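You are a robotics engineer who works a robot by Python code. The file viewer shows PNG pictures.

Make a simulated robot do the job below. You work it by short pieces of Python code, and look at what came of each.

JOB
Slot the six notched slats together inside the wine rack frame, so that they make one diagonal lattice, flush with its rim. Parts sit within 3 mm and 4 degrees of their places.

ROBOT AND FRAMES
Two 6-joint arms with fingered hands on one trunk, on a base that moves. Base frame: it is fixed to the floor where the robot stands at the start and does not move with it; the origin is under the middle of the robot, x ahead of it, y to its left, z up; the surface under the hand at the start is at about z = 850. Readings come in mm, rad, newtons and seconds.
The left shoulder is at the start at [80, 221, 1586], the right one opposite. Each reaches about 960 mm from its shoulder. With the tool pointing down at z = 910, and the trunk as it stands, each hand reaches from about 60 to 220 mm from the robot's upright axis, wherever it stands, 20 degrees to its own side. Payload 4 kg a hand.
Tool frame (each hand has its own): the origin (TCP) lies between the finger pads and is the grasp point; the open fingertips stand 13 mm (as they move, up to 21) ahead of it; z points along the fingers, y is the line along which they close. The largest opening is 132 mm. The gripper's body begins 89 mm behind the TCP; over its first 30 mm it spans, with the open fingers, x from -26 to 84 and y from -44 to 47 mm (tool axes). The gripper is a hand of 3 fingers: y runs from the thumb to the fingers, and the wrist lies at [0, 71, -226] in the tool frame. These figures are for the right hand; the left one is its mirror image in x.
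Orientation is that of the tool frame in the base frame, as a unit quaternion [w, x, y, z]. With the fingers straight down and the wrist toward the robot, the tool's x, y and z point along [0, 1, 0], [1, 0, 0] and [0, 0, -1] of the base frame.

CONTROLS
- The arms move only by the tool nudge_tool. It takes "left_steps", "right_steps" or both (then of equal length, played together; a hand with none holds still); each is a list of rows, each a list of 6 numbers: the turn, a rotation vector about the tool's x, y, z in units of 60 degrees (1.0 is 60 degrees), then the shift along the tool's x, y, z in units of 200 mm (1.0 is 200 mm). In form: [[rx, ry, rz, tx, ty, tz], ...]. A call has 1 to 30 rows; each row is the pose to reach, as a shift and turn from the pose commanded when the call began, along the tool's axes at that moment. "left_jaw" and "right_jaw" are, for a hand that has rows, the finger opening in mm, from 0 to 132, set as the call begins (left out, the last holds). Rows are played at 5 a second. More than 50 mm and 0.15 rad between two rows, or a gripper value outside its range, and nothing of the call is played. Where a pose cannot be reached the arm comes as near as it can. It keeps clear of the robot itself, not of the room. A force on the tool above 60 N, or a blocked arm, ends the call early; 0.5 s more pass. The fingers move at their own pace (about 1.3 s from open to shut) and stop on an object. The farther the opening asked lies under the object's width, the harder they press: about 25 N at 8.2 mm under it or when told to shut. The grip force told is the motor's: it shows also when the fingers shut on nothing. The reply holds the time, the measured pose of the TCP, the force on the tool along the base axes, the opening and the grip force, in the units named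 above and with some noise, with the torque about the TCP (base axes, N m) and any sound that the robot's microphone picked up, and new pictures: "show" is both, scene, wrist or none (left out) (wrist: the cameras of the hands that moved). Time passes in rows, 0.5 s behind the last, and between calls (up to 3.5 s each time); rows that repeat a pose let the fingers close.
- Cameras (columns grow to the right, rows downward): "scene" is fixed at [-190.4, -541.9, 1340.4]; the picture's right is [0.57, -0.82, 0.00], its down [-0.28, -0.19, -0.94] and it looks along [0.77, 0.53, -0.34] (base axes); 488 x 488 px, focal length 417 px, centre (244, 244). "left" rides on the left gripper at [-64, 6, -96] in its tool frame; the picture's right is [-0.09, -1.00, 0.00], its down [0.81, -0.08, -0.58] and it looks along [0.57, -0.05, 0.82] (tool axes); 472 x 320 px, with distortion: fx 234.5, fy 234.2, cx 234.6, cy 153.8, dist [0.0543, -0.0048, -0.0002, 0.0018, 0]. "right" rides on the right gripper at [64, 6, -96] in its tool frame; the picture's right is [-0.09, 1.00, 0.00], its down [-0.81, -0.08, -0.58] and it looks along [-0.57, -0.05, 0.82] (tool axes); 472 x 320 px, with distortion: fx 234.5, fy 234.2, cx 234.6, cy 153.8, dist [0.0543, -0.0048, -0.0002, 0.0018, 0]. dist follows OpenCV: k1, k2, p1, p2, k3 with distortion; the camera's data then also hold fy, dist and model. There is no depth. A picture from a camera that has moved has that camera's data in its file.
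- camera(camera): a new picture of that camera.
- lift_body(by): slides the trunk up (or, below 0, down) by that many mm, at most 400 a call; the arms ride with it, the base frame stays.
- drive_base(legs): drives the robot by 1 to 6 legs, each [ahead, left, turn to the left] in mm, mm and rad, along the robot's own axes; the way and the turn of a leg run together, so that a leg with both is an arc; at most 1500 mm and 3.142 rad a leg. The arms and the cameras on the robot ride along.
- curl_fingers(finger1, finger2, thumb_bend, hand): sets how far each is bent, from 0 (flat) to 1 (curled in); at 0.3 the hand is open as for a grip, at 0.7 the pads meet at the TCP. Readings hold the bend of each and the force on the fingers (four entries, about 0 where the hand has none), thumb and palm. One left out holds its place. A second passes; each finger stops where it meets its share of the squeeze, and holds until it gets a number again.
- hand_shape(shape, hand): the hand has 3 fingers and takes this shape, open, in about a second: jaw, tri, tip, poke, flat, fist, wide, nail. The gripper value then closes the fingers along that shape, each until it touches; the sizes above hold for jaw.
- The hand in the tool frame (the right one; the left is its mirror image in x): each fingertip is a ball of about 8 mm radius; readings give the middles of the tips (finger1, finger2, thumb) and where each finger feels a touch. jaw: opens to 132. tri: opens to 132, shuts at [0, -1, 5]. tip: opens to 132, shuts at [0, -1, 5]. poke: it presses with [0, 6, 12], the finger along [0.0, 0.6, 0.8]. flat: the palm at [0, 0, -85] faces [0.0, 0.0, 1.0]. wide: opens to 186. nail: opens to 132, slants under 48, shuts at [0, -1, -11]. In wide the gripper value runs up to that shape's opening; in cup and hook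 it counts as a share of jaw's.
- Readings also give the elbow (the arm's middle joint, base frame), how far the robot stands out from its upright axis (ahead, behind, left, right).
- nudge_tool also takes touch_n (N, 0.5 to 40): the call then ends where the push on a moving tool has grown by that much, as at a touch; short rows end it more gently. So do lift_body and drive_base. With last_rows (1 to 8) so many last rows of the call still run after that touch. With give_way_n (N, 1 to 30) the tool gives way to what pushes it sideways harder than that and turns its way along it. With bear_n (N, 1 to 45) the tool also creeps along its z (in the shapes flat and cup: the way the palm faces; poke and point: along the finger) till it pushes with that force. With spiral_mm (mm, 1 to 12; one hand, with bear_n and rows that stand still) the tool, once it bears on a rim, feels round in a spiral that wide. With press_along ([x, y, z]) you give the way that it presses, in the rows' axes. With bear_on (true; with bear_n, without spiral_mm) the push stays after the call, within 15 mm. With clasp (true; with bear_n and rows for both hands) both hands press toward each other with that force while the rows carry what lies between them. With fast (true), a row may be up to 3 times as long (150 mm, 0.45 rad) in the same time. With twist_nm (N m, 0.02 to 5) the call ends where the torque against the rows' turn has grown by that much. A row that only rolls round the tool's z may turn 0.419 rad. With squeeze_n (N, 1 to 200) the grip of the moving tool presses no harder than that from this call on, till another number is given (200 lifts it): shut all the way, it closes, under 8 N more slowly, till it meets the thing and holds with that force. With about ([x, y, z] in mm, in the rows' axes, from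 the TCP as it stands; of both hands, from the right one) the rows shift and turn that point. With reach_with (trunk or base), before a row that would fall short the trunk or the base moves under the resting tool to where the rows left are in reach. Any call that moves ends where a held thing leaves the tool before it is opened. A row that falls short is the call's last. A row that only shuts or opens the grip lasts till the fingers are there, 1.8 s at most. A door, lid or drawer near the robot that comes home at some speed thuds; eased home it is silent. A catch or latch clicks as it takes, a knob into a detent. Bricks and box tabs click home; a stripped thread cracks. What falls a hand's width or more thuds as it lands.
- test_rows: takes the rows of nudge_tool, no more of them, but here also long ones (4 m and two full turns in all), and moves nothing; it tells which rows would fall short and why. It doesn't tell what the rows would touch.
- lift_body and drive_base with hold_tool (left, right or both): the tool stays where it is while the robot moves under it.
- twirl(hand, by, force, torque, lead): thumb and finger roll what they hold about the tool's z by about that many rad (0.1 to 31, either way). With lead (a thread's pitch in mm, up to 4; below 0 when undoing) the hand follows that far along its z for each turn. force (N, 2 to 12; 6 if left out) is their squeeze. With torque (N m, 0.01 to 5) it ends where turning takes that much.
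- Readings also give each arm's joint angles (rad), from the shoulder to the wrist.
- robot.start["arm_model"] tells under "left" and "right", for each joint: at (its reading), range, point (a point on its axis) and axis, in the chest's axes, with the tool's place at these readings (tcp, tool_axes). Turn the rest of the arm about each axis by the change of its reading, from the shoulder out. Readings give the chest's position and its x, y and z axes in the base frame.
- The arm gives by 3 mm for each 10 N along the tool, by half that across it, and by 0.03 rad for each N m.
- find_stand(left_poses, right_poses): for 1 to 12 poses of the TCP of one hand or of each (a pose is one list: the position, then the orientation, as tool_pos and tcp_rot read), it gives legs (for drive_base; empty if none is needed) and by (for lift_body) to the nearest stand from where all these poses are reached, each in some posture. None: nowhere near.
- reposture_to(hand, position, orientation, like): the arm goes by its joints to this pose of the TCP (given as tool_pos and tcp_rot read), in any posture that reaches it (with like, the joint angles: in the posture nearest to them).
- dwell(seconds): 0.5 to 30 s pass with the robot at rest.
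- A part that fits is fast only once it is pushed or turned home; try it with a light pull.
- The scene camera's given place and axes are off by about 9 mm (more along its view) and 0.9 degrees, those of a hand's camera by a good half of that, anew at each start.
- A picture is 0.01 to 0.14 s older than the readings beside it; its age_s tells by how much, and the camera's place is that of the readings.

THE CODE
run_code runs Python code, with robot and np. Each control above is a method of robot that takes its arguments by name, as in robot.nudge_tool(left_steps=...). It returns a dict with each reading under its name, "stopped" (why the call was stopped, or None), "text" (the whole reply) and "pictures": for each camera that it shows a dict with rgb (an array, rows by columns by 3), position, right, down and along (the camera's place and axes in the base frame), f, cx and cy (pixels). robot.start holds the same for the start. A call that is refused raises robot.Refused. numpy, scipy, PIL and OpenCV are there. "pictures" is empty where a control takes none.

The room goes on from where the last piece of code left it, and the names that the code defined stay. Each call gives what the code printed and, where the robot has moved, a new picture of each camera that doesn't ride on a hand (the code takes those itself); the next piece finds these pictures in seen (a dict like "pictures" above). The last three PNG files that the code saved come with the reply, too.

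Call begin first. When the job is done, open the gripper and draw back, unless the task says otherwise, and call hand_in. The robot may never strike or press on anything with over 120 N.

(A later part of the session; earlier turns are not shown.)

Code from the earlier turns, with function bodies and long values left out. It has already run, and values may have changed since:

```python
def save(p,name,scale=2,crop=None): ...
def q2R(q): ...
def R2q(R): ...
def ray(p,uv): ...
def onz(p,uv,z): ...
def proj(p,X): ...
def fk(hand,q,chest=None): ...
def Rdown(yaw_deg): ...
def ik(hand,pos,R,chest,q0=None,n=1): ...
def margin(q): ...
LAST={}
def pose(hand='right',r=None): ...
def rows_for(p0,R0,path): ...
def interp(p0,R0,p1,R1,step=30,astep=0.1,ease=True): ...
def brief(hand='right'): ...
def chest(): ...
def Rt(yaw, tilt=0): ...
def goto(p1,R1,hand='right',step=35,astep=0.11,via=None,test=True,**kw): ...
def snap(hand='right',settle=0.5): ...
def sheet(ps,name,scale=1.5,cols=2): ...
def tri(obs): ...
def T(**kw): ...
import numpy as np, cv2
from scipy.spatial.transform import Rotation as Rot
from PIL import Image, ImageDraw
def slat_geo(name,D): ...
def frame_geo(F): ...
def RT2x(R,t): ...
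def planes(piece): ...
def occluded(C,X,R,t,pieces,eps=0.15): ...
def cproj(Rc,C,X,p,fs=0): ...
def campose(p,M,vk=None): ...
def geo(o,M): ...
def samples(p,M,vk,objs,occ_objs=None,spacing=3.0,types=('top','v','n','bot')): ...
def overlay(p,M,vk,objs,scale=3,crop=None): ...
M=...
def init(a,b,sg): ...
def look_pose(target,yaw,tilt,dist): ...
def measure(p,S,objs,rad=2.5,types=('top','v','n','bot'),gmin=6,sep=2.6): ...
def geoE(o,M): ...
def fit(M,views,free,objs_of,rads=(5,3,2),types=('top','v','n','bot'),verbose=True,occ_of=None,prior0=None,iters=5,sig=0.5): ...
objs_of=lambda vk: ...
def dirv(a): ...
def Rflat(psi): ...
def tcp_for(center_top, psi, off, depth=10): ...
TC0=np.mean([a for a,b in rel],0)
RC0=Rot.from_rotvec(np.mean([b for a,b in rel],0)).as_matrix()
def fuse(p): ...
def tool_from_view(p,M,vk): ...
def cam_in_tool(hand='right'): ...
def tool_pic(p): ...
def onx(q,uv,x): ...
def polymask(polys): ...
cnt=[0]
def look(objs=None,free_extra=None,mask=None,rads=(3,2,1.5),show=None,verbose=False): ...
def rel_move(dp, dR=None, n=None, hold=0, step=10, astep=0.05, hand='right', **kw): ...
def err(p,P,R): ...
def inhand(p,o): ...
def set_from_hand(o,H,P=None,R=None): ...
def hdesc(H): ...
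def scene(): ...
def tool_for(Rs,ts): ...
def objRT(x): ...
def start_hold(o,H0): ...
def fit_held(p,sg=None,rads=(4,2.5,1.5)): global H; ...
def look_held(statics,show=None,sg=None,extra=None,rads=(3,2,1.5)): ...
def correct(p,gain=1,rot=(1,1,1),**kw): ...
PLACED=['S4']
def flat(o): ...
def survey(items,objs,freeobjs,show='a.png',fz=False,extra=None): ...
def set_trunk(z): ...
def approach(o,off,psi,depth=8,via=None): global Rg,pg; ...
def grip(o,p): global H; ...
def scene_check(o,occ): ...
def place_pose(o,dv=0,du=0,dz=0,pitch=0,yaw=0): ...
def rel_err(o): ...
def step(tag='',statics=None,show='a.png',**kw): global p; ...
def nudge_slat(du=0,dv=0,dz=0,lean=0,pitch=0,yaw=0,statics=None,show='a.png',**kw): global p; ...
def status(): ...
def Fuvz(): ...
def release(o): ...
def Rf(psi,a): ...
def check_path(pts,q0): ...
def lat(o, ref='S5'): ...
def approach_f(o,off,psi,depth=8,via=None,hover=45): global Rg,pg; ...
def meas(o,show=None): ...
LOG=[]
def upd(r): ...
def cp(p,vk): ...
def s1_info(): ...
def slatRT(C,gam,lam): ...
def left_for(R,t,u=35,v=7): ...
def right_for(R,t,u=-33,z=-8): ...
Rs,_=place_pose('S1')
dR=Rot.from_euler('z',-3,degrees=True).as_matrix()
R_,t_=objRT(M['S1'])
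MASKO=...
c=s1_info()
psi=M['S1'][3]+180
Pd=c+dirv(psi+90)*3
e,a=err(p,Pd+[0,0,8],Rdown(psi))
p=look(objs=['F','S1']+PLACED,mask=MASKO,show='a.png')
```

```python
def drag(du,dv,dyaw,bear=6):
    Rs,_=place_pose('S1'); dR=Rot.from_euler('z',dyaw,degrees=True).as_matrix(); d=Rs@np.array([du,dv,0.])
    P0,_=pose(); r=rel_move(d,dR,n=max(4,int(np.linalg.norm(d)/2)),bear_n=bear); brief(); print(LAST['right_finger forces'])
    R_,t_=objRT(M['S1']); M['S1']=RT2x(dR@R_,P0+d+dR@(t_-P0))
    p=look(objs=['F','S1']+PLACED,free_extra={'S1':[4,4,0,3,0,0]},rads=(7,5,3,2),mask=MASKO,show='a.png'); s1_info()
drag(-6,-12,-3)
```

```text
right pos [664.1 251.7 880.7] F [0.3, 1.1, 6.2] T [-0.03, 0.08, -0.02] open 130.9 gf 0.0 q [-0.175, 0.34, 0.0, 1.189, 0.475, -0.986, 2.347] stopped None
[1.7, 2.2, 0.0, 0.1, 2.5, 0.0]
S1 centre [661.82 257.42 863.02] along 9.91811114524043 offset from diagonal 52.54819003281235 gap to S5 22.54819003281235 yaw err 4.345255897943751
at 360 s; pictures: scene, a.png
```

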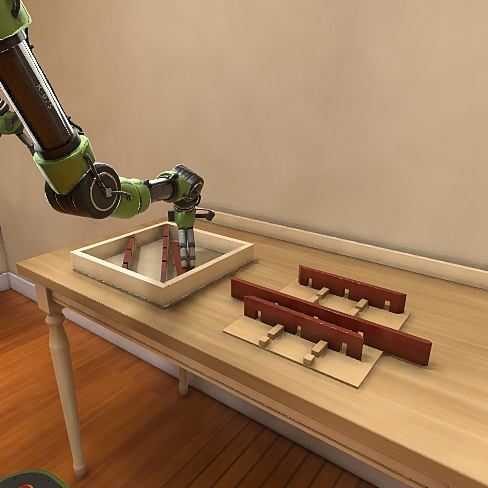

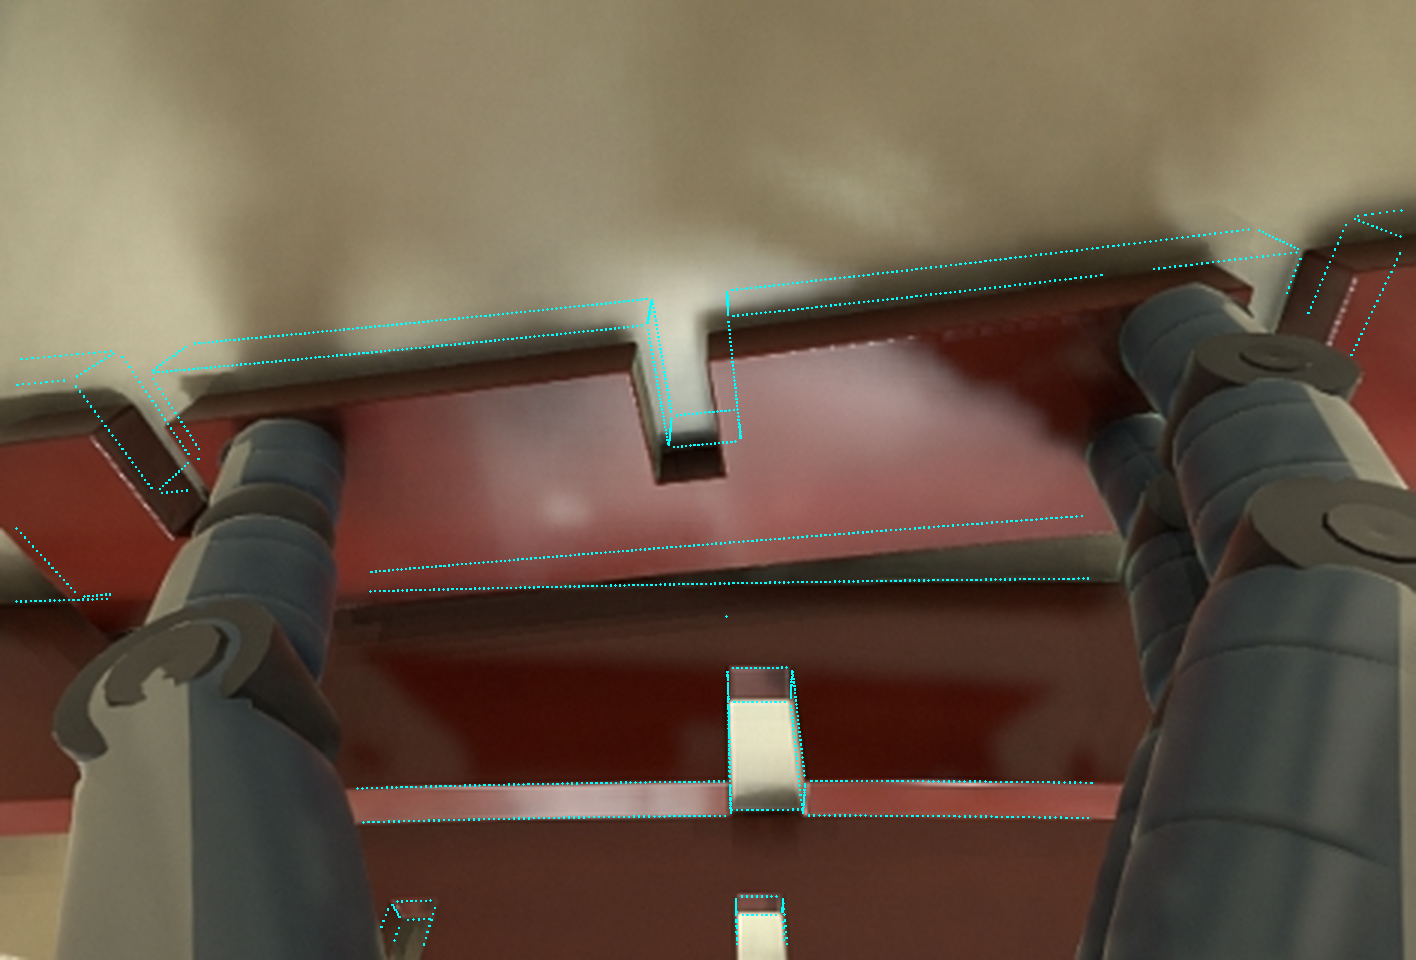

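```python
M['S1']=np.array([677.7,249.2,863.,49.7,90,0])
rel_move([0,0,20],n=4)
p=look(objs=['F','S1']+PLACED,free_extra={'S1':[4,4,0,3,0,0]},rads=(5,3,2),mask=MASKO); c=s1_info()
TH=np.array([-0.1,-74.6,3.9])
def thumb_to(u,zl,psi,tilt=3):
    global p
    R_,t_=objRT(M['S1']); tip=t_+R_@np.array([u,6+8+5,zl])   # ball 5 mm above the face
    R=Rdown(psi)@Rot.from_euler('x',-tilt,degrees=True).as_matrix(); print('tips z',(R@TH)[2],(R@np.array([0,74,5]))[2])
    P=tip-R@TH
    for h,g in ((8,1),(0,1),(0,0.6)):
        e,a=err(p,P+[0,0,h],R); r=rel_move(e*g,Rot.from_rotvec(a*g).as_matrix(),touch_n=2); p=look(objs=['F','S1']+PLACED,mask=MASKO)
        if r['stopped']: print(r['stopped']); break
    print(err(p,P,R))
thumb_to(100,-15,M['S1'][3]+180)
r=rel_move([0,0,-12],n=12,touch_n=2); brief(); print(LAST['right_finger forces'])
r=upd(robot.nudge_tool(right_steps=[[0]*6]*5,bear_n=6)); brief(); print(LAST['right_finger forces'],LAST['right_fingertips'],LAST.get('right_touch'))
p=look(objs=['F','S1']+PLACED,mask=MASKO,show='a.png'); print(p['P']+p['R']@TH)
```

```text
S1 centre [658.62 265.07 863.  ] along 12.87751678098822 offset from diagonal 44.792419815750605 gap to S5 14.792419815750605 yaw err 6.083751833866195
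tips z -7.798917521266446 -1.1202869117950254
(array([-0.25,  0.05,  0.14]), array([0., 0., 0.]))
right pos [683.5 279.  884.8] F [-0.3, 0.2, 1.3] T [0.02, -0.04, -0.02] open 131.3 gf 0.0 q [-0.227, 0.449, 0.0, 1.045, 0.44, -0.99, 2.358] stopped stopped in row 9 (right hand): the force on the tool changed by as much as was asked; the commanded pose now lies on the row's line, as far along as the tool got
[0.1, 0.0, 0.1, 0.0, 0.9, 0.0]
right pos [683.8 278.8 883.4] F [-2.1, -1.5, 5.6] T [0.41, -0.29, 0.07] open 131.0 gf 0.1 q [-0.223, 0.45, 0.0, 1.033, 0.456, -0.979, 2.342] stopped None
[0.0, 0.1, 0.0, 0.1, 7.0, 0.0] [[11.2, 73.8, 5.9], [-11.0, 74.8, 5.1], [-0.1, -74.9, 3.8]] [None, None, [0.0, -83.4, 9.8]]
[731.87 334.77 875.45]
at 371 s; pictures: scene, a.png
```

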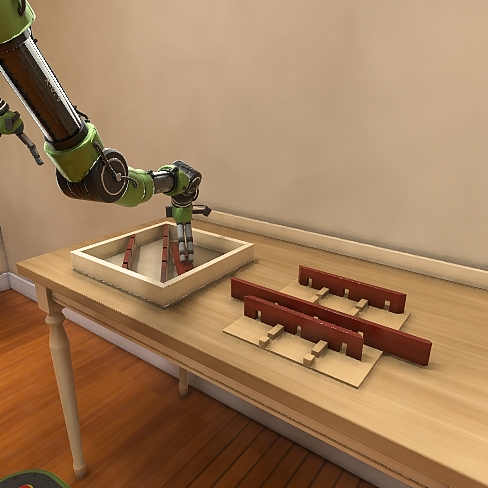

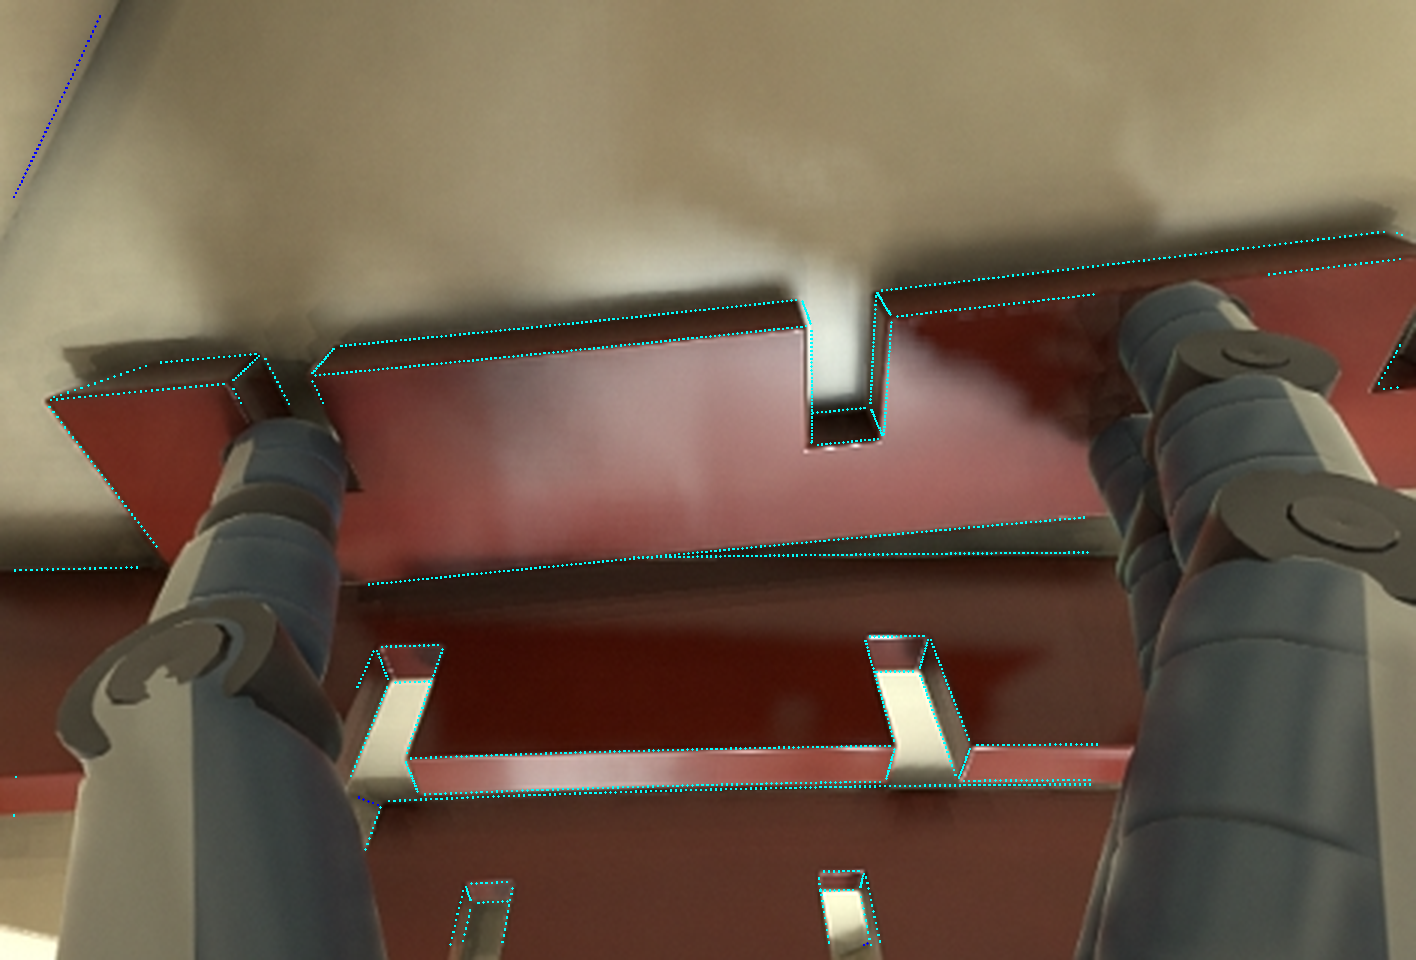

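```python
def refit_S1(P_old_tip,P_new_tip,mask=MASKO):
    # try several starts (no motion ... full follow with a pivot at the other end)
    global p
    p=fuse(snap()); p['mask']=mask; cnt[0]+=1; vk='k%d'%cnt[0]; p['vk']=vk
    fit(M,{vk:p},{'v_'+vk:[.45,.45,.45,1.1,1.1,1.1]},lambda k:['F']+PLACED,rads=(3,2),verbose=False,occ_of=lambda k:['S1'])
    p['P'],p['R']=tool_from_view(p,M,vk)
    x0=M['S1'].copy(); R_,t_=objRT(x0); d=P_new_tip-P_old_tip; d[2]=0; best=None
    lever=(P_old_tip-t_)@R_[:,0]
    for f in (0,0.35,0.7,1):
      for kk in ((0,) if f==0 else (0,0.5,1)):
        MM=dict(M); ang=f*kk*(d@np.cross([0,0,1],R_[:,0]))/(lever*1.6); dR=Rot.from_euler('z',ang).as_matrix()
        MM['S1']=RT2x(dR@R_,np.r_[(P_old_tip+f*d+dR@(t_-P_old_tip))[:2],t_[2]]); MM['S1'][4:6]=90,0
        SD,det=fit(MM,{vk:p},{'S1':[4,4,0,3,0,0]},lambda k:['S1'],rads=(6,3,1.5),verbose=False,occ_of=lambda k:PLACED,iters=3)
        sc=np.sum(abs(det.get((vk,'S1'),np.array([9])))<0.5)
        if best is None or sc>best[0]: best=(sc,MM['S1'].copy())
    M['S1']=best[1]; print('score',best[0]); s1_info()
    Image.fromarray(overlay(p,M,vk,['F','S1']+PLACED,3)).save('a.png')
def tdrag(du,dv,bear=6):
    Rs,_=place_pose('S1'); d=Rs@np.array([du,dv,0.]); P0,R0=pose()
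    r=rel_move(d,n=max(4,int(np.linalg.norm(d)/2)),bear_n=bear); brief(); print(LAST['right_finger forces'],LAST.get('right_touch'))
    P1,R1=pose(); refit_S1(P0+R0@TH,P1+R1@TH)
tdrag(-6,-10)
```

```text
right pos [687.  267.9 882.2] F [-0.9, 2.9, 4.9] T [0.37, -0.28, 0.12] open 131.3 gf 0.2 q [-0.202, 0.452, 0.0, 1.03, 0.468, -0.988, 2.316] stopped None
[0.0, 0.1, 0.0, 0.1, 5.6, 0.1] [None, None, [0.5, -80.6, 9.5]]
score 213
S1 centre [658.52 262.16 863.  ] along 10.79454000018919 offset from diagonal 46.8312502563632 gap to S5 16.831250256363198 yaw err 5.03226504444887
at 373 s; pictures: scene, a.png
```

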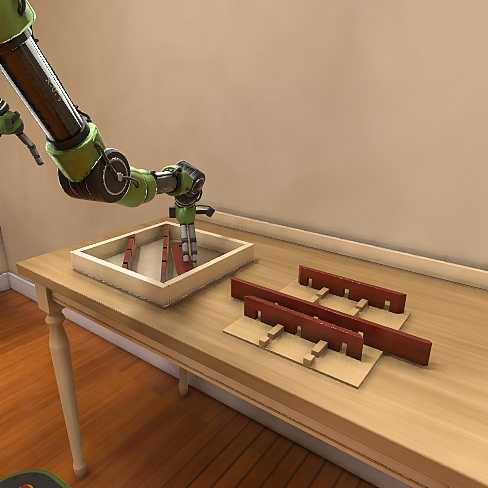

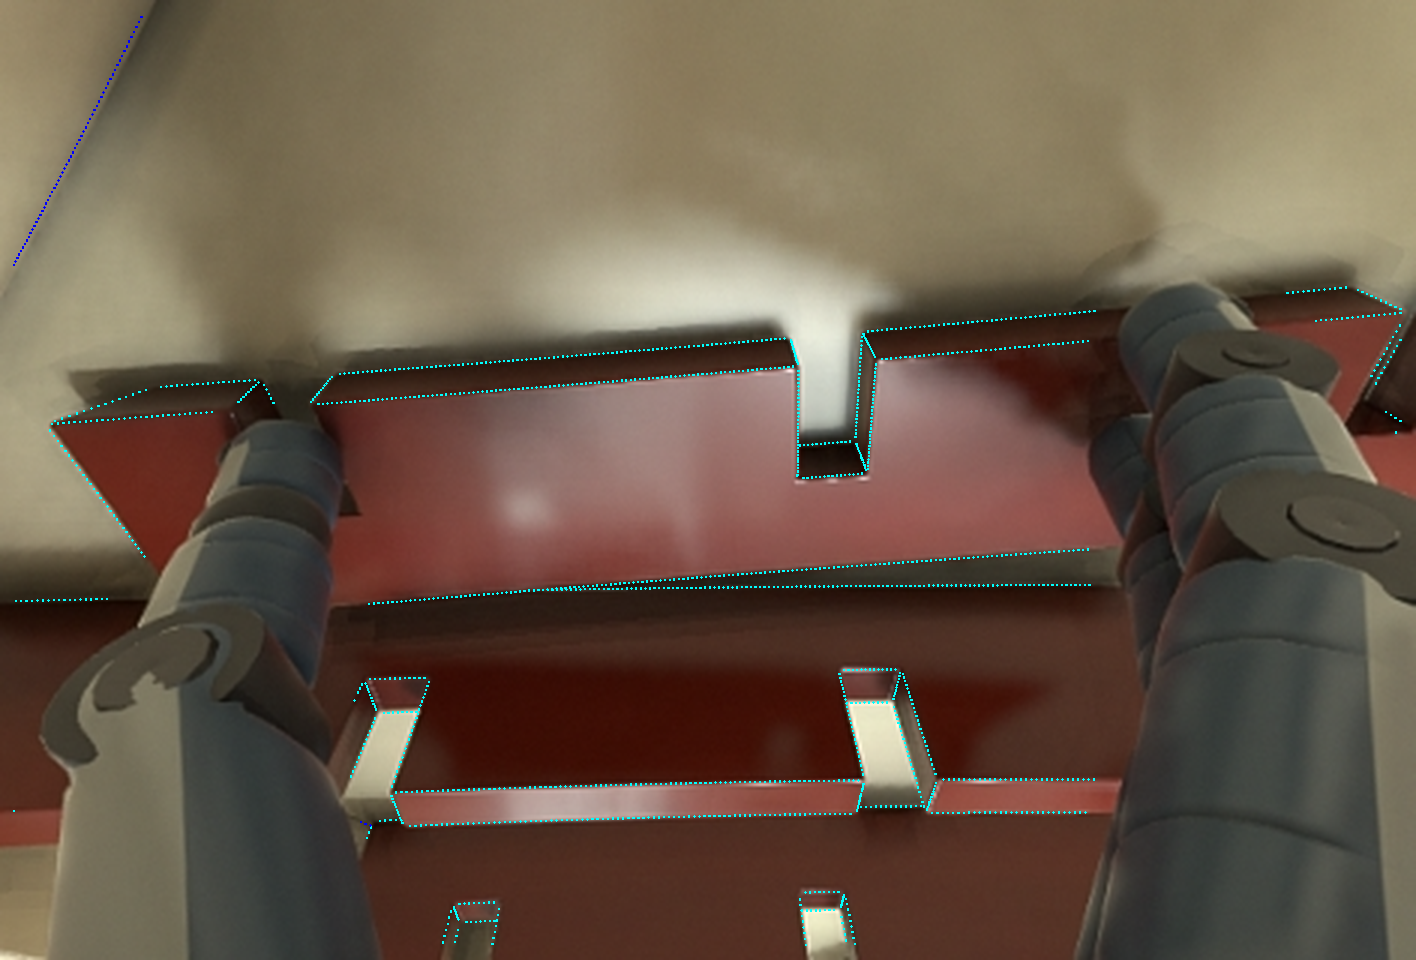

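```python
rel_move([0,0,12],n=3); rel_move([0,0,85],step=15)
upd(robot.nudge_tool(right_steps=[[0]*6]*2,right_jaw=120)); TH=np.array(LAST['right_fingertips'][2]); print(LAST['right_fingertips'])
set_trunk(1520)
def gap_point(u):
    R_,t_=objRT(M['S1']); a=t_+R_@np.array([u,0,-50]); R5,t5=objRT(M['S5']); g=R5[:,1]@(a-t5)-6
    return a,g,R5[:,1]
a,g,n=gap_point(-62); print(g)
tip=a-n*min(g/2,11); tip[2]=868.3
Rg=Rdown(320); Pg=tip-Rg@TH; print(Pg)
print(check_path([pose(),(Pg+[0,0,85],Rg),(Pg,Rg)],LAST['right_joint angles']))
```

```text
[[12.3, 68.7, 4.1], [-11.8, 67.5, 4.9], [-0.3, -69.3, 3.9]]
22.625301833887093
[644.48 195.85 872.2 ]
[ 0.7   0.63  0.56  0.48  0.4   0.32  0.24  0.17  0.09  0.03 -6.4   0.06  0.16  0.07]
at 378 s; pictures: scene
```

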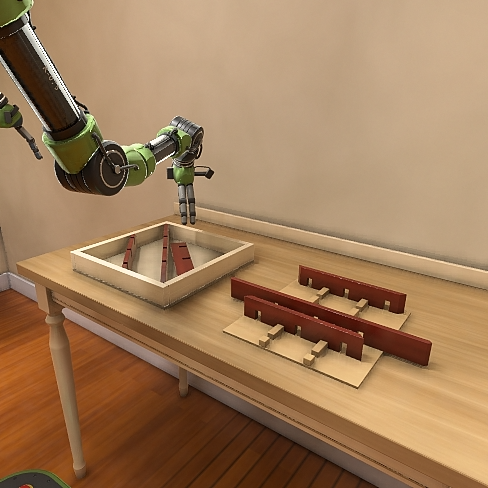

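```python
set_trunk(1560)
print(check_path([pose(),(Pg+[0,0,90],Rg)],LAST['right_joint angles']))
goto(Pg+[0,0,90],Rg,step=15,astep=0.06); brief()
upd(robot.lift_body(by=-30)); brief()
MASKO2=polymask([[(0,320),(10,225),(60,175),(72,130),(135,130),(135,200),(125,250),(135,320)],[(345,135),(355,88),(420,88),(455,125),(472,165),(472,320),(345,320),(355,240)]])
p=look(objs=['F','S1']+PLACED,mask=MASKO2,free_extra={'S1':[2,2,0,1,0,0]}); s1_info()
a,g,n=gap_point(-62); tip=a-n*min(g/2,11); tip[2]=868.3; Pg=tip-Rg@TH
e,a=err(p,Pg+[0,0,56],Rg); print(e,a); rel_move(e,Rot.from_rotvec(a*.7).as_matrix(),touch_n=2)
p=look(objs=['F','S1']+PLACED,mask=MASKO2); e,a=err(p,Pg+[0,0,56],Rg); print(e,a)
r=upd(robot.lift_body(by=-35,touch_n=2)); brief()
p=look(objs=['F','S1']+PLACED,mask=MASKO2,show='a.png'); e,a=err(p,Pg,Rg); print(e,a)
```

```text
[0.71 0.65 0.58 0.51 0.44 0.37 0.3  0.24 0.18 0.13 0.09]
right pos [647.3 196.8 963.1] F [-0.3, -0.5, 0.1] T [-0.02, -0.02, 0.01] open 120.3 gf 0.0 q [-0.065, 0.604, 0.0, 0.833, 0.496, -1.934, 0.824] stopped None
right pos [646.7 195.4 934.6] F [0.0, -0.1, -0.1] T [0.01, 0.02, -0.02] open 120.3 gf 0.1 q [-0.063, 0.602, 0.0, 0.834, 0.496, -1.934, 0.824] stopped None
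S1 centre [657.5  262.29 863.  ] along 10.141149110561551 offset from diagonal 46.03660043176357 gap to S5 16.036600431763567 yaw err 5.325916082533318
[-2.91 -0.66 -5.74] [-0.  0.  0.]
[-0.45  0.2   0.07] [-0. -0.  0.]
right pos [642.9 194.5 893.9] F [0.8, -0.7, -0.7] T [-0.02, 0.01, 0.02] open 120.3 gf 0.0 q [-0.063, 0.599, 0.0, 0.82, 0.492, -1.918, 0.815] stopped None
[ -0.32   0.34 -20.91] [-0. -0.  0.]
at 392 s; pictures: scene, a.png
```

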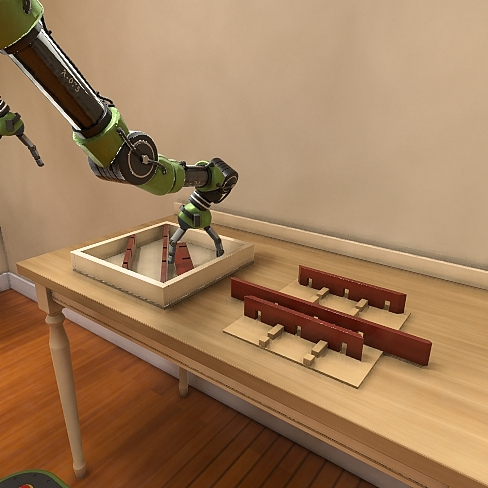

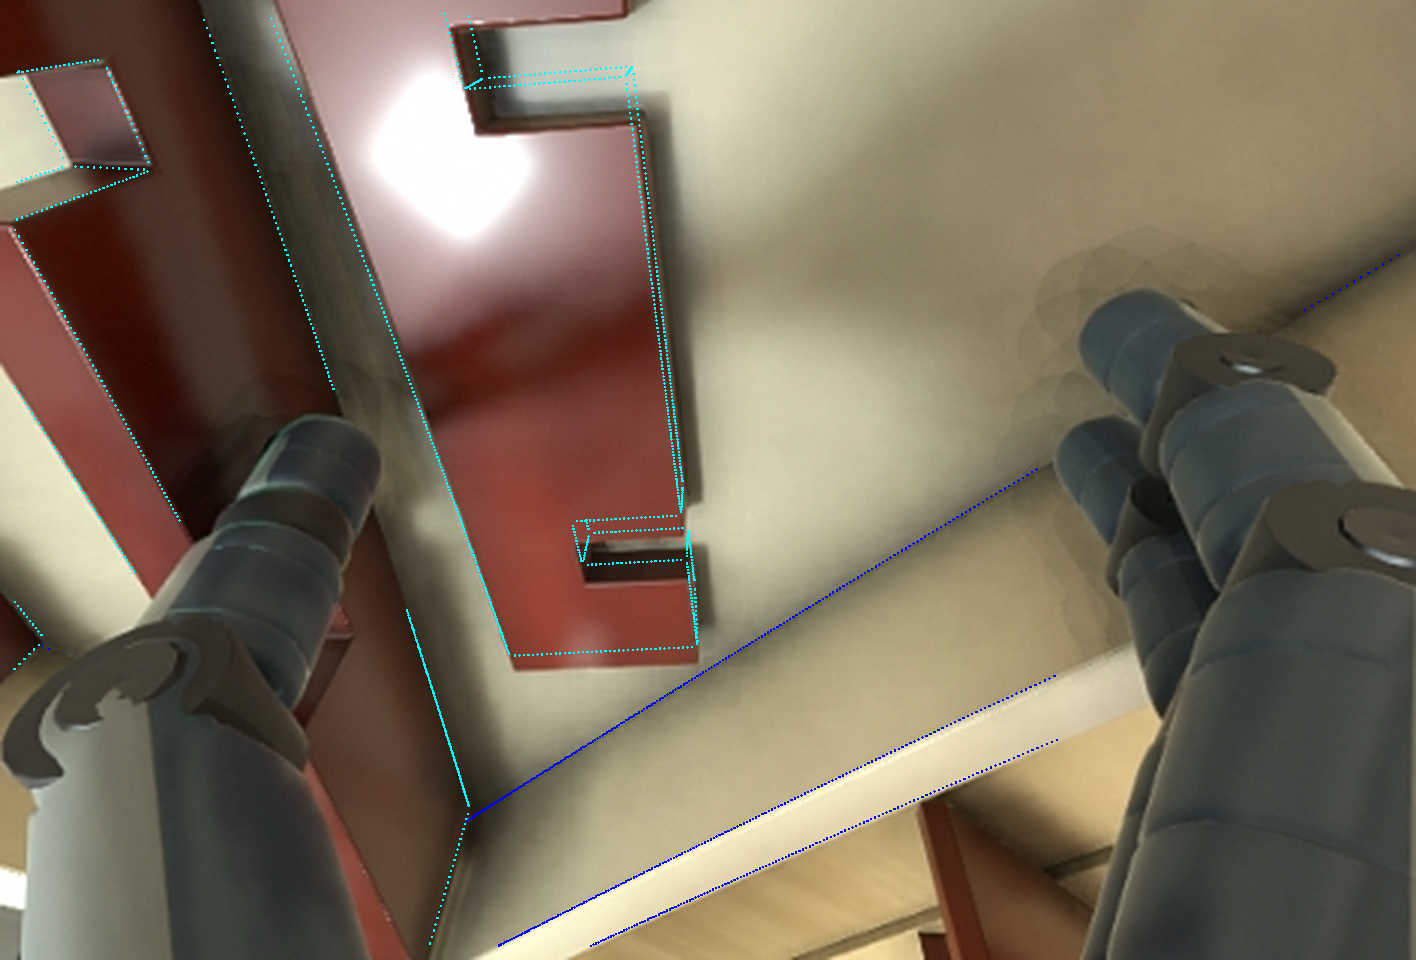

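```python
def search_S1(p,starts,show='a.png'):
    vk=p['vk']; x0=M['S1'].copy(); R_,t_=objRT(x0); best=None
    for du,dv,dy in starts:
        MM=dict(M); MM['S1']=x0.copy(); MM['S1'][:3]+=R_[:,0]*du+R_[:,2]*dv; MM['S1'][3]+=dy
        SD,det=fit(MM,{vk:p},{'S1':[4,4,0,3,0,0]},lambda k:['S1'],rads=(6,3,1.5),verbose=False,occ_of=lambda k:PLACED,iters=3)
        sc=np.sum(abs(det.get((vk,'S1'),np.array([9])))<0.6)
        if best is None or sc>best[0]: best=(sc,MM['S1'].copy())
    M['S1']=best[1]; print('score',best[0]); s1_info()
    Image.fromarray(overlay(p,M,vk,['F','S1']+PLACED,3)).save(show)
search_S1(p,[(-4,0,0),(-7,0,0),(-10,0,0)])
R_,t_=objRT(M['S1']); tp=p['P']+p['R']@TH; ul=R_[:,0]@(tp-t_); a,g,n=gap_point(ul); print(ul,g,'tip to S5 face',n@(tp-objRT(M['S5'])[1])-6)
tip=a-n*min(g/2,11); tip[2]=868.3; Pg=tip-Rg@TH
e,a=err(p,Pg,Rg); print(e)
r=rel_move(e,n=10,touch_n=2); brief(); print(LAST['right_finger forces'])
```

```text
score 132
S1 centre [653.65 257.3  863.  ] along 3.9178026891245694 offset from diagonal 46.99485720621995 gap to S5 16.994857206219947 yaw err 5.097518094782444
-54.64898686606222 22.20785571503581 tip to S5 face 11.5994236509964
[  0.57   1.11 -20.91]
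right pos [643.8 196.6 871.9] F [0.1, 0.4, 0.4] T [0.0, 0.03, -0.02] open 120.3 gf 0.0 q [-0.066, 0.632, 0.0, 0.698, 0.48, -1.84, 0.773] stopped None
[0.1, 0.0, 0.1, 0.0, 0.0, 0.0]
at 394 s; pictures: scene, a.png
```

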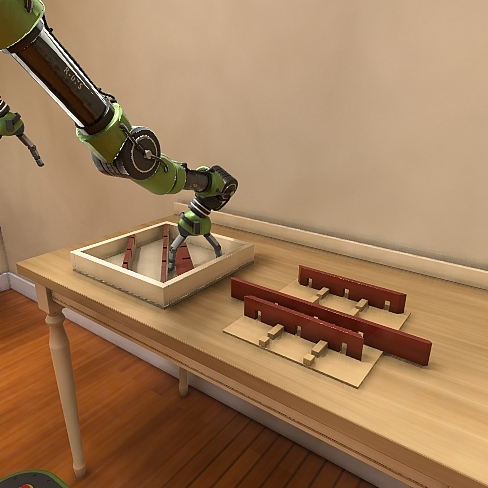

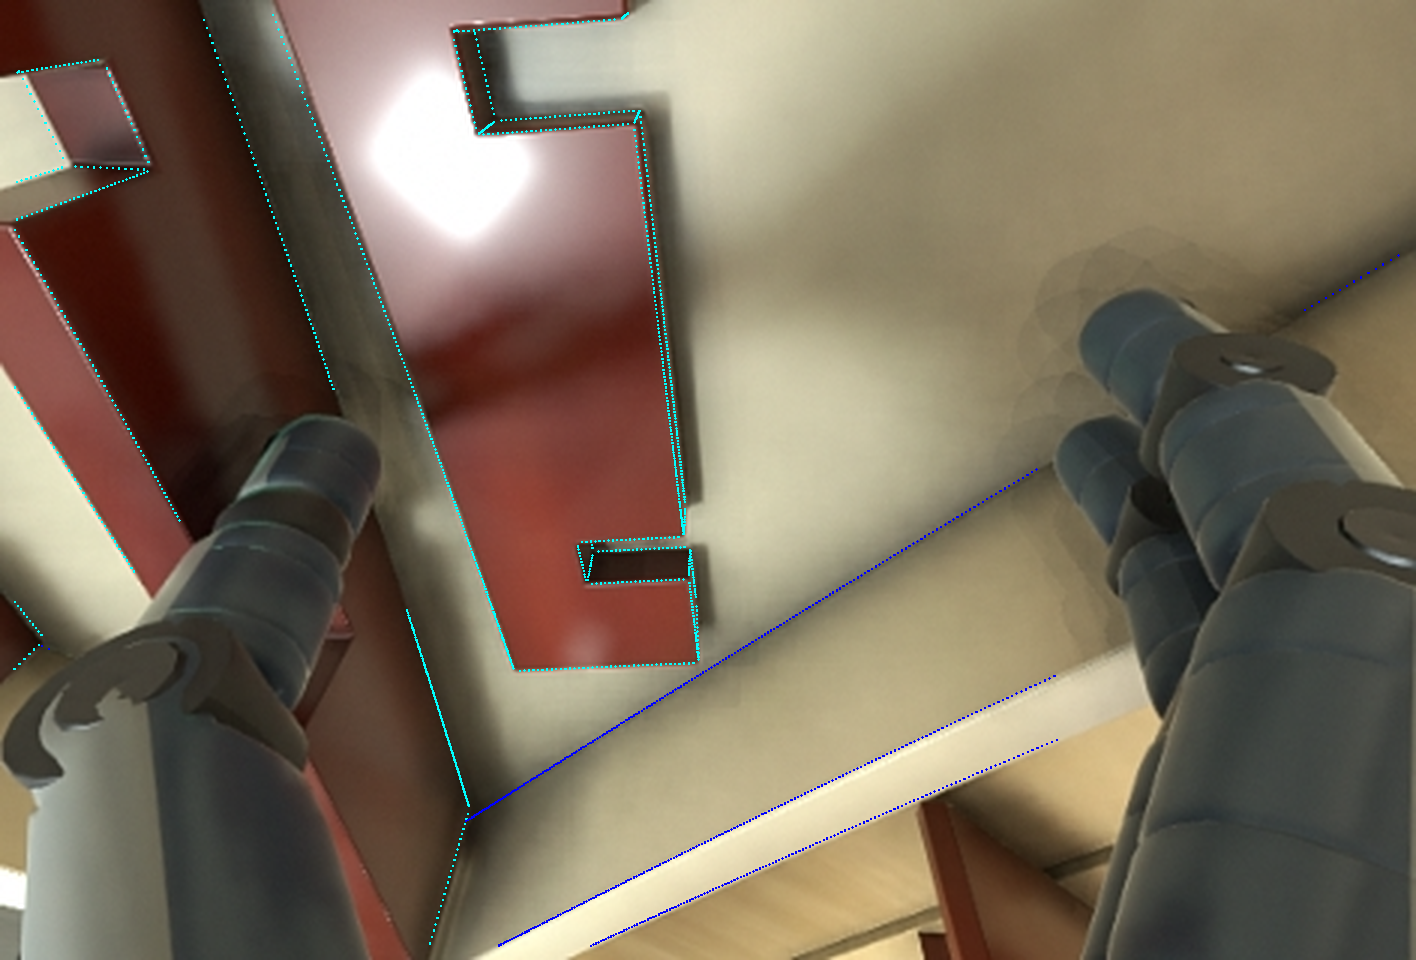

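```python
Rs,_=place_pose('S1')
def tipinfo(p):
    TH=np.array(LAST['right_fingertips'][2]); tp=p['P']+p['R']@TH; R_,t_=objRT(M['S1']); R5,t5=objRT(M['S5'])
    print('thumb: u on S1 %.1f, from S5 face %.1f, z %.1f'%(R_[:,0]@(tp-t_),R5[:,1]@(tp-t5)-6,tp[2]))
r=rel_move(Rs@np.array([3,-5,0]),n=4,touch_n=4); brief()
r=rel_move(Rs@np.array([55,0,0]),n=12,touch_n=4); brief()
p=look(objs=['F']+PLACED,mask=MASKO2)
search_S1(p,[(a,b,c) for a in (0,4) for b,c in ((4,1),(7,0),(7,-1.5),(10,0))]); tipinfo(p)
```

```text
right pos [648.6 194.1 870.8] F [-0.3, -0.1, 0.1] T [0.01, 0.0, 0.01] open 120.3 gf 0.0 q [-0.061, 0.665, 0.0, 0.639, 0.475, -1.817, 0.757] stopped None
right pos [669.1 212.7 873. ] F [0.2, -0.3, 0.4] T [-0.03, 0.02, -0.01] open 120.3 gf 0.1 q [-0.091, 0.942, 0.0, 0.098, 0.475, -1.571, 0.66] stopped None
score 248
S1 centre [657.81 255.26 863.  ] along 5.52461313285579 offset from diagonal 51.345205645373674 gap to S5 21.345205645373674 yaw err 6.681140539068544
thumb: u on S1 -24.7, from S5 face 15.1, z 868.9
at 398 s; pictures: scene, a.png
```

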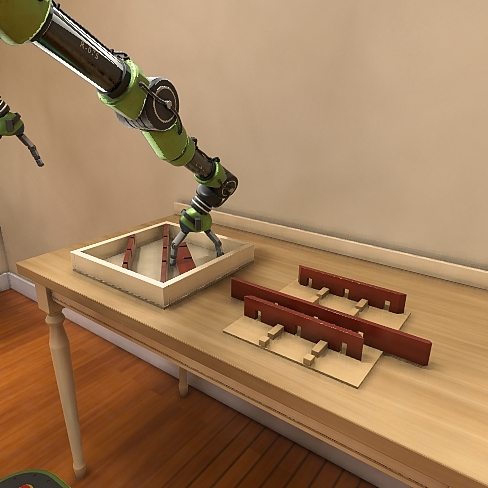

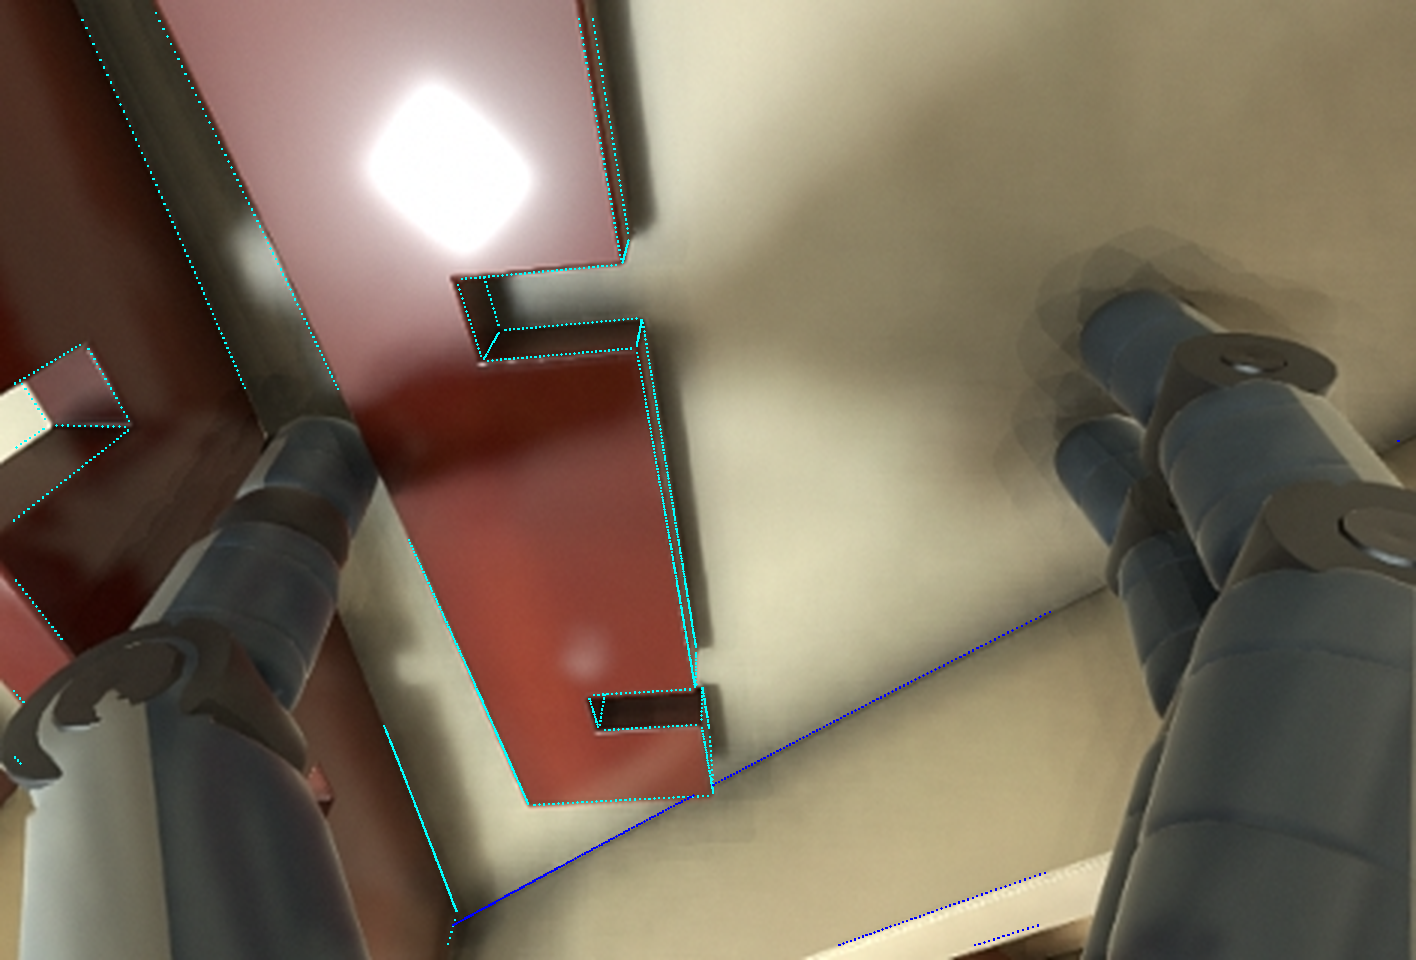

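```python
for r in LOG[-3:]: print(r['text'][-900:]); print('---')
print(robot.test_rows(right_steps=[[0]*6])['text'])
P0,R0=pose(); print(P0,[np.round(P0+R0@np.array(t)) for t in LAST['right_fingertips']])
```

```text
, 2.159, 0.571, -1.812, 2.471]
left_elbow: [193.7, 612.8, 1130.7]
right_tool_pos: [648.6, 194.1, 870.8]
right_tcp_rot: [0.001, 0.907, 0.421, -0.001]
right_ft_force: [-0.3, -0.1, 0.1]
right_torque: [0.01, 0.0, 0.01]
right_opening: 120.3
right_gripper_force: 0.0
right_shape: jaw
right_bend: [0.34, 0.33, 0.34]
right_finger forces: [0.0, 0.1, 0.1, 0.0, 0.4, 0.0]
right_fingertips: [[12.3, 68.7, 4.1], [-12.2, 69.3, 4.8], [-0.3, -69.3, 3.9]]
right_touch: [-, -, [-0.2, -59.3, 3.0]]
right_joint angles: [-0.061, 0.665, 0.0, 0.639, 0.475, -1.817, 0.757]
right_elbow: [381.2, 124.9, 1224.8]
right joints allow a turn about the tool's z of: [2.094, -0.524]
trunk travel left (down, up): [-749.0, 91.0]
robot x, y, heading: [40.5, 333.2, 0.005]
stands out: [718.0, 290.0, 530.0, 296.0]
chest position: [45.2, 334.0, 1498.5]
chest axes: [[1.0, 0.0013, -0.0027], [-0.0013, 1.0, -0.0007], [0.0027, 0.0007, 1.0]]
---
: [669.1, 212.7, 873.0]
right_tcp_rot: [0.001, 0.907, 0.421, -0.001]
right_ft_force: [0.2, -0.3, 0.4]
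right_torque: [-0.03, 0.02, -0.01]
right_opening: 120.3
right_gripper_force: 0.1
right_shape: jaw
right_bend: [0.34, 0.33, 0.34]
right_finger forces: [0.0, 0.0, 0.1, 0.0, 0.0, 0.0]
right_fingertips: [[12.3, 68.7, 4.1], [-12.2, 69.3, 4.8], [-0.3, -69.3, 3.9]]
right_joint angles: [-0.091, 0.942, 0.0, 0.098, 0.475, -1.571, 0.66]
right_elbow: [447.1, 141.7, 1306.8]
right hand out of reach, approached as far as the arm can: row 7 (row 7: the arm is stretched; short by 7.0 mm and 0.0 rad)
right joints allow a turn about the tool's z of: [0.0, 0.0]
trunk travel left (down, up): [-749.0, 91.0]
robot x, y, heading: [40.5, 333.2, 0.005]
stands out: [740.0, 290.0, 530.0, 298.0]
chest position: [43.8, 332.7, 1496.6]
chest axes: [[1.0, 0.0013, -0.0027], [-0.0013, 1.0, -0.0007], [0.0027, 0.0007, 1.0]]
---
, 5.6], [-0.1, -74.9, 3.5]]
left_joint angles: [0.688, 0.157, 0.0, 2.162, 0.572, -1.817, 2.475]
left_elbow: [192.6, 613.7, 1131.0]
right_tool_pos: [669.1, 212.7, 872.8]
right_tcp_rot: [0.001, 0.907, 0.421, -0.001]
right_ft_force: [0.3, 0.8, -0.4]
right_mean force: [-0.06, 0.28, 0.17]
right_torque: [-0.02, 0.02, -0.02]
right_opening: 120.3
right_gripper_force: 0.0
right_shape: jaw
right_bend: [0.34, 0.33, 0.34]
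right_finger forces: [0.2, 0.0, 0.0, 0.0, 0.0, 0.0]
right_fingertips: [[12.3, 68.7, 4.1], [-12.2, 69.3, 4.8], [-0.3, -69.3, 3.9]]
right_joint angles: [-0.091, 0.941, 0.0, 0.099, 0.475, -1.571, 0.661]
right_elbow: [447.1, 141.7, 1306.8]
trunk travel left (down, up): [-749.0, 91.0]
robot x, y, heading: [40.5, 333.2, 0.005]
stands out: [740.0, 290.0, 530.0, 298.0]
chest position: [44.1, 332.9, 1496.6]
chest axes: [[1.0, 0.0013, -0.0029], [-0.0013, 1.0, -0.0008], [0.0029, 0.0008, 1.0]]
---
every row is in reach
right fingertips at the last pose, as now bent (base frame): [[727.0, 179.0, 869.0], [712.0, 160.0, 869.0], [614.0, 258.0, 869.0]]
[669.1 212.7 872.8] [array([730., 178., 869.]), array([714., 159., 868.]), array([616., 257., 869.])]
at 398 s; pictures: scene
```

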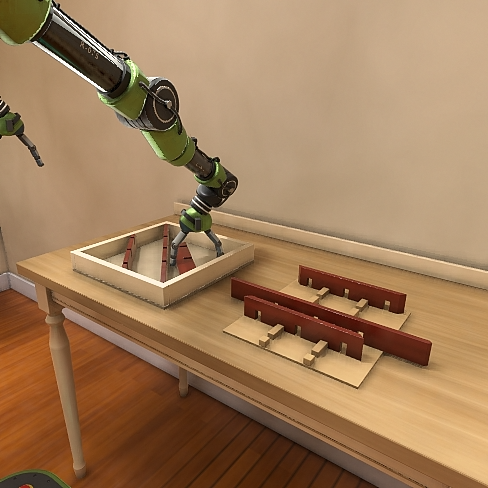

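```python
def rel_move(dp,dR=None,n=None,hold=0,step=10,astep=0.05,hand='right',**kw):
    p0,R0=pose(hand); R1=R0 if dR is None else dR@R0
    path=interp(p0,R0,p0+np.array(dp,float),R1,step,astep,ease=False)
    if n: path=[(p0+np.array(dp,float)*k/n,R0@Rot.from_rotvec(Rot.from_matrix(R0.T@R1).as_rotvec()*k/n).as_matrix()) for k in range(1,n+1)]
    path+=[path[-1]]*hold; rows=rows_for(p0,R0,path)
    t=robot.test_rows(**{hand+'_steps':rows})['text']
    if not t.startswith('every row is in reach'): print('NOT REACHABLE',t); raise RuntimeError('reach')
    r=upd(robot.nudge_tool(**{hand+'_steps':rows},**kw))
    if 'out of reach' in r['text']: print('OUT OF REACH')
    return r
Rs,_=place_pose('S1')
rel_move(Rs@np.array([-6,1.5,3]),n=3,touch_n=3)
rel_move([0,0,45],n=10,touch_n=3); brief()
upd(robot.lift_body(by=-30,touch_n=2)); brief()
p=look(objs=['F']+PLACED,mask=MASKO2); search_S1(p,[(0,0,0)]); tipinfo(p)
print(ik('right',np.array([700,225,872.]),Rdown(315),chest(),q0=LAST['right_joint angles']),ik('right',np.array([700,225,872.]),Rdown(315),chest()-[0,0,15],q0=LAST['right_joint angles']))
```

```text
NOT REACHABLE right hand would fall short: row 3 (row 3: joint 3 at its end (1 is at the shoulder); short by 4.0 mm and 0.0 rad; another posture of the arm reaches the last pose; with reach_with the robot looks for a place from which the rows are in reach)
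right fingertips at the last pose, as now bent (base frame): [[722.0, 176.0, 872.0], [707.0, 157.0, 872.0], [609.0, 255.0, 872.0]]
Traceback (most recent call last):
  File "code60", line 13, in <module>
    rel_move(Rs@np.array([-6,1.5,3]),n=3,touch_n=3)
    ~~~~~~~~^^^^^^^^^^^^^^^^^^^^^^^^^^^^^^^^^^^^^^^
  File "code60", line 8, in rel_move
    if not t.startswith('every row is in reach'): print('NOT REACHABLE',t); raise RuntimeError('reach')
                                                                            ^^^^^^^^^^^^^^^^^^^^^^^^^^^
RuntimeError: reach
at 398 s; pictures: scene
```

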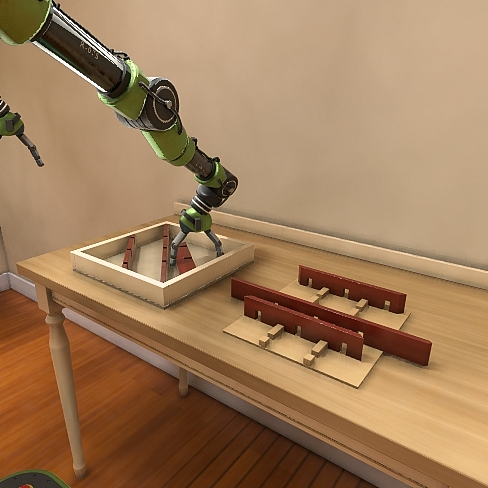

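```python
r=upd(robot.lift_body(by=88,touch_n=4)); brief(); print(chest())
P0,R0=pose(); Pt=P0+[-25,-10,35]
e,q=ik('right',Pt,R0,chest(),q0=[-0.07,0.6,0,0.8,0.5,-1.9,0.8]); print(e,q)
qa=np.array(LAST['right_joint angles']); print([np.round(fk('right',qa+(q-qa)*s)[0]+chest(),1) for s in np.linspace(0,1,6)])
```

```text
right pos [668.4 214.4 960.4] F [-0.8, 0.3, -0.3] T [-0.01, 0.01, 0.0] open 120.3 gf 0.1 q [-0.093, 0.934, 0.0, 0.113, 0.476, -1.576, 0.663] stopped None
[  44.5  332.4 1583.4]
1.973326194530665e-12 [-0.08  0.6   0.    0.86  0.51 -1.95  0.86]
[array([666.7, 212.3, 963.4]), array([668.7, 212.6, 965.9]), array([667.4, 212. , 970.5]), array([662.7, 210.4, 977. ]), array([654.7, 207.9, 985.3]), array([643.4, 204.4, 995.4])]
at 405 s; pictures: scene
```

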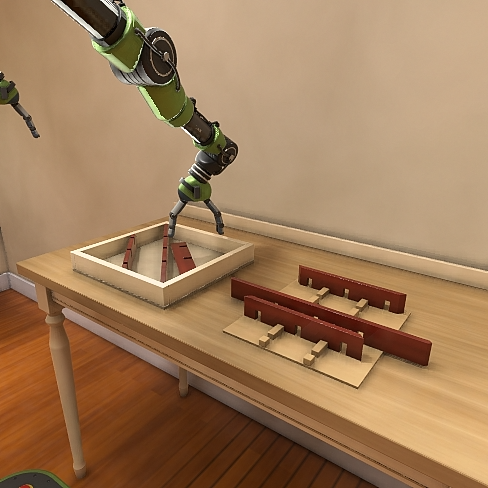

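```python
r=upd(robot.reposture_to(hand='right',position=[float(x) for x in Pt],orientation=R2q(R0),like=[float(x) for x in q])); brief()
goto((520,-150,1180),Rt(200,5),via=[(np.array([630,190,1050.]),Rt(280,5)),(np.array([600,60,1130.]),Rt(235,5))],step=25,astep=0.08); brief()
set_trunk(1480); brief(); brief('left')
upd(robot.hand_shape(shape='wide',hand='left'))
pl=snap('left'); Rcl=np.stack([pl['right'],pl['down'],pl['along']],1)
print(pl['tR'].T@(pl['position']-pl['tp']),pl['tR'].T@Rcl)
S_=np.diag([-1.,1,1]); RCL=S_@RC0@S_; TCL=S_@TC0; print(TCL,RCL)
```

```text
right pos [644.6 204.8 994.7] F [0.5, 0.3, 0.3] T [0.0, -0.01, 0.0] open 120.3 gf 0.0 q [-0.08, 0.585, 0.0, 0.892, 0.51, -1.962, 0.859] stopped None
right pos [ 521.1 -149.9 1179.3] F [0.0, 0.3, 0.1] T [0.0, 0.0, 0.02] open 120.3 gf 0.0 q [0.689, 0.239, 0.0, 1.983, 0.55, -1.728, 2.304] stopped None
right pos [ 522.4 -150.5 1075.5] F [-0.6, -0.2, 0.0] T [-0.01, -0.03, -0.04] open 120.3 gf 0.1 q [0.688, 0.239, 0.0, 1.986, 0.55, -1.73, 2.304] stopped None
left pos [ 480.   774.3 1095.1] F [-0.6, -0.3, -0.6] T [0.02, -0.04, -0.01] open 131.8 gf 0.0 q [0.688, 0.161, 0.0, 2.159, 0.571, -1.817, 2.477] stopped None
[-65.3    5.22 -97.91] [[-0.09  0.81  0.57]
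 [-1.   -0.07 -0.05]
 [ 0.   -0.58  0.82]]
[-63.27   6.16 -96.13] [[-0.09  0.81  0.57]
 [-1.   -0.08 -0.05]
 [ 0.   -0.58  0.82]]
at 418 s; pictures: scene
```

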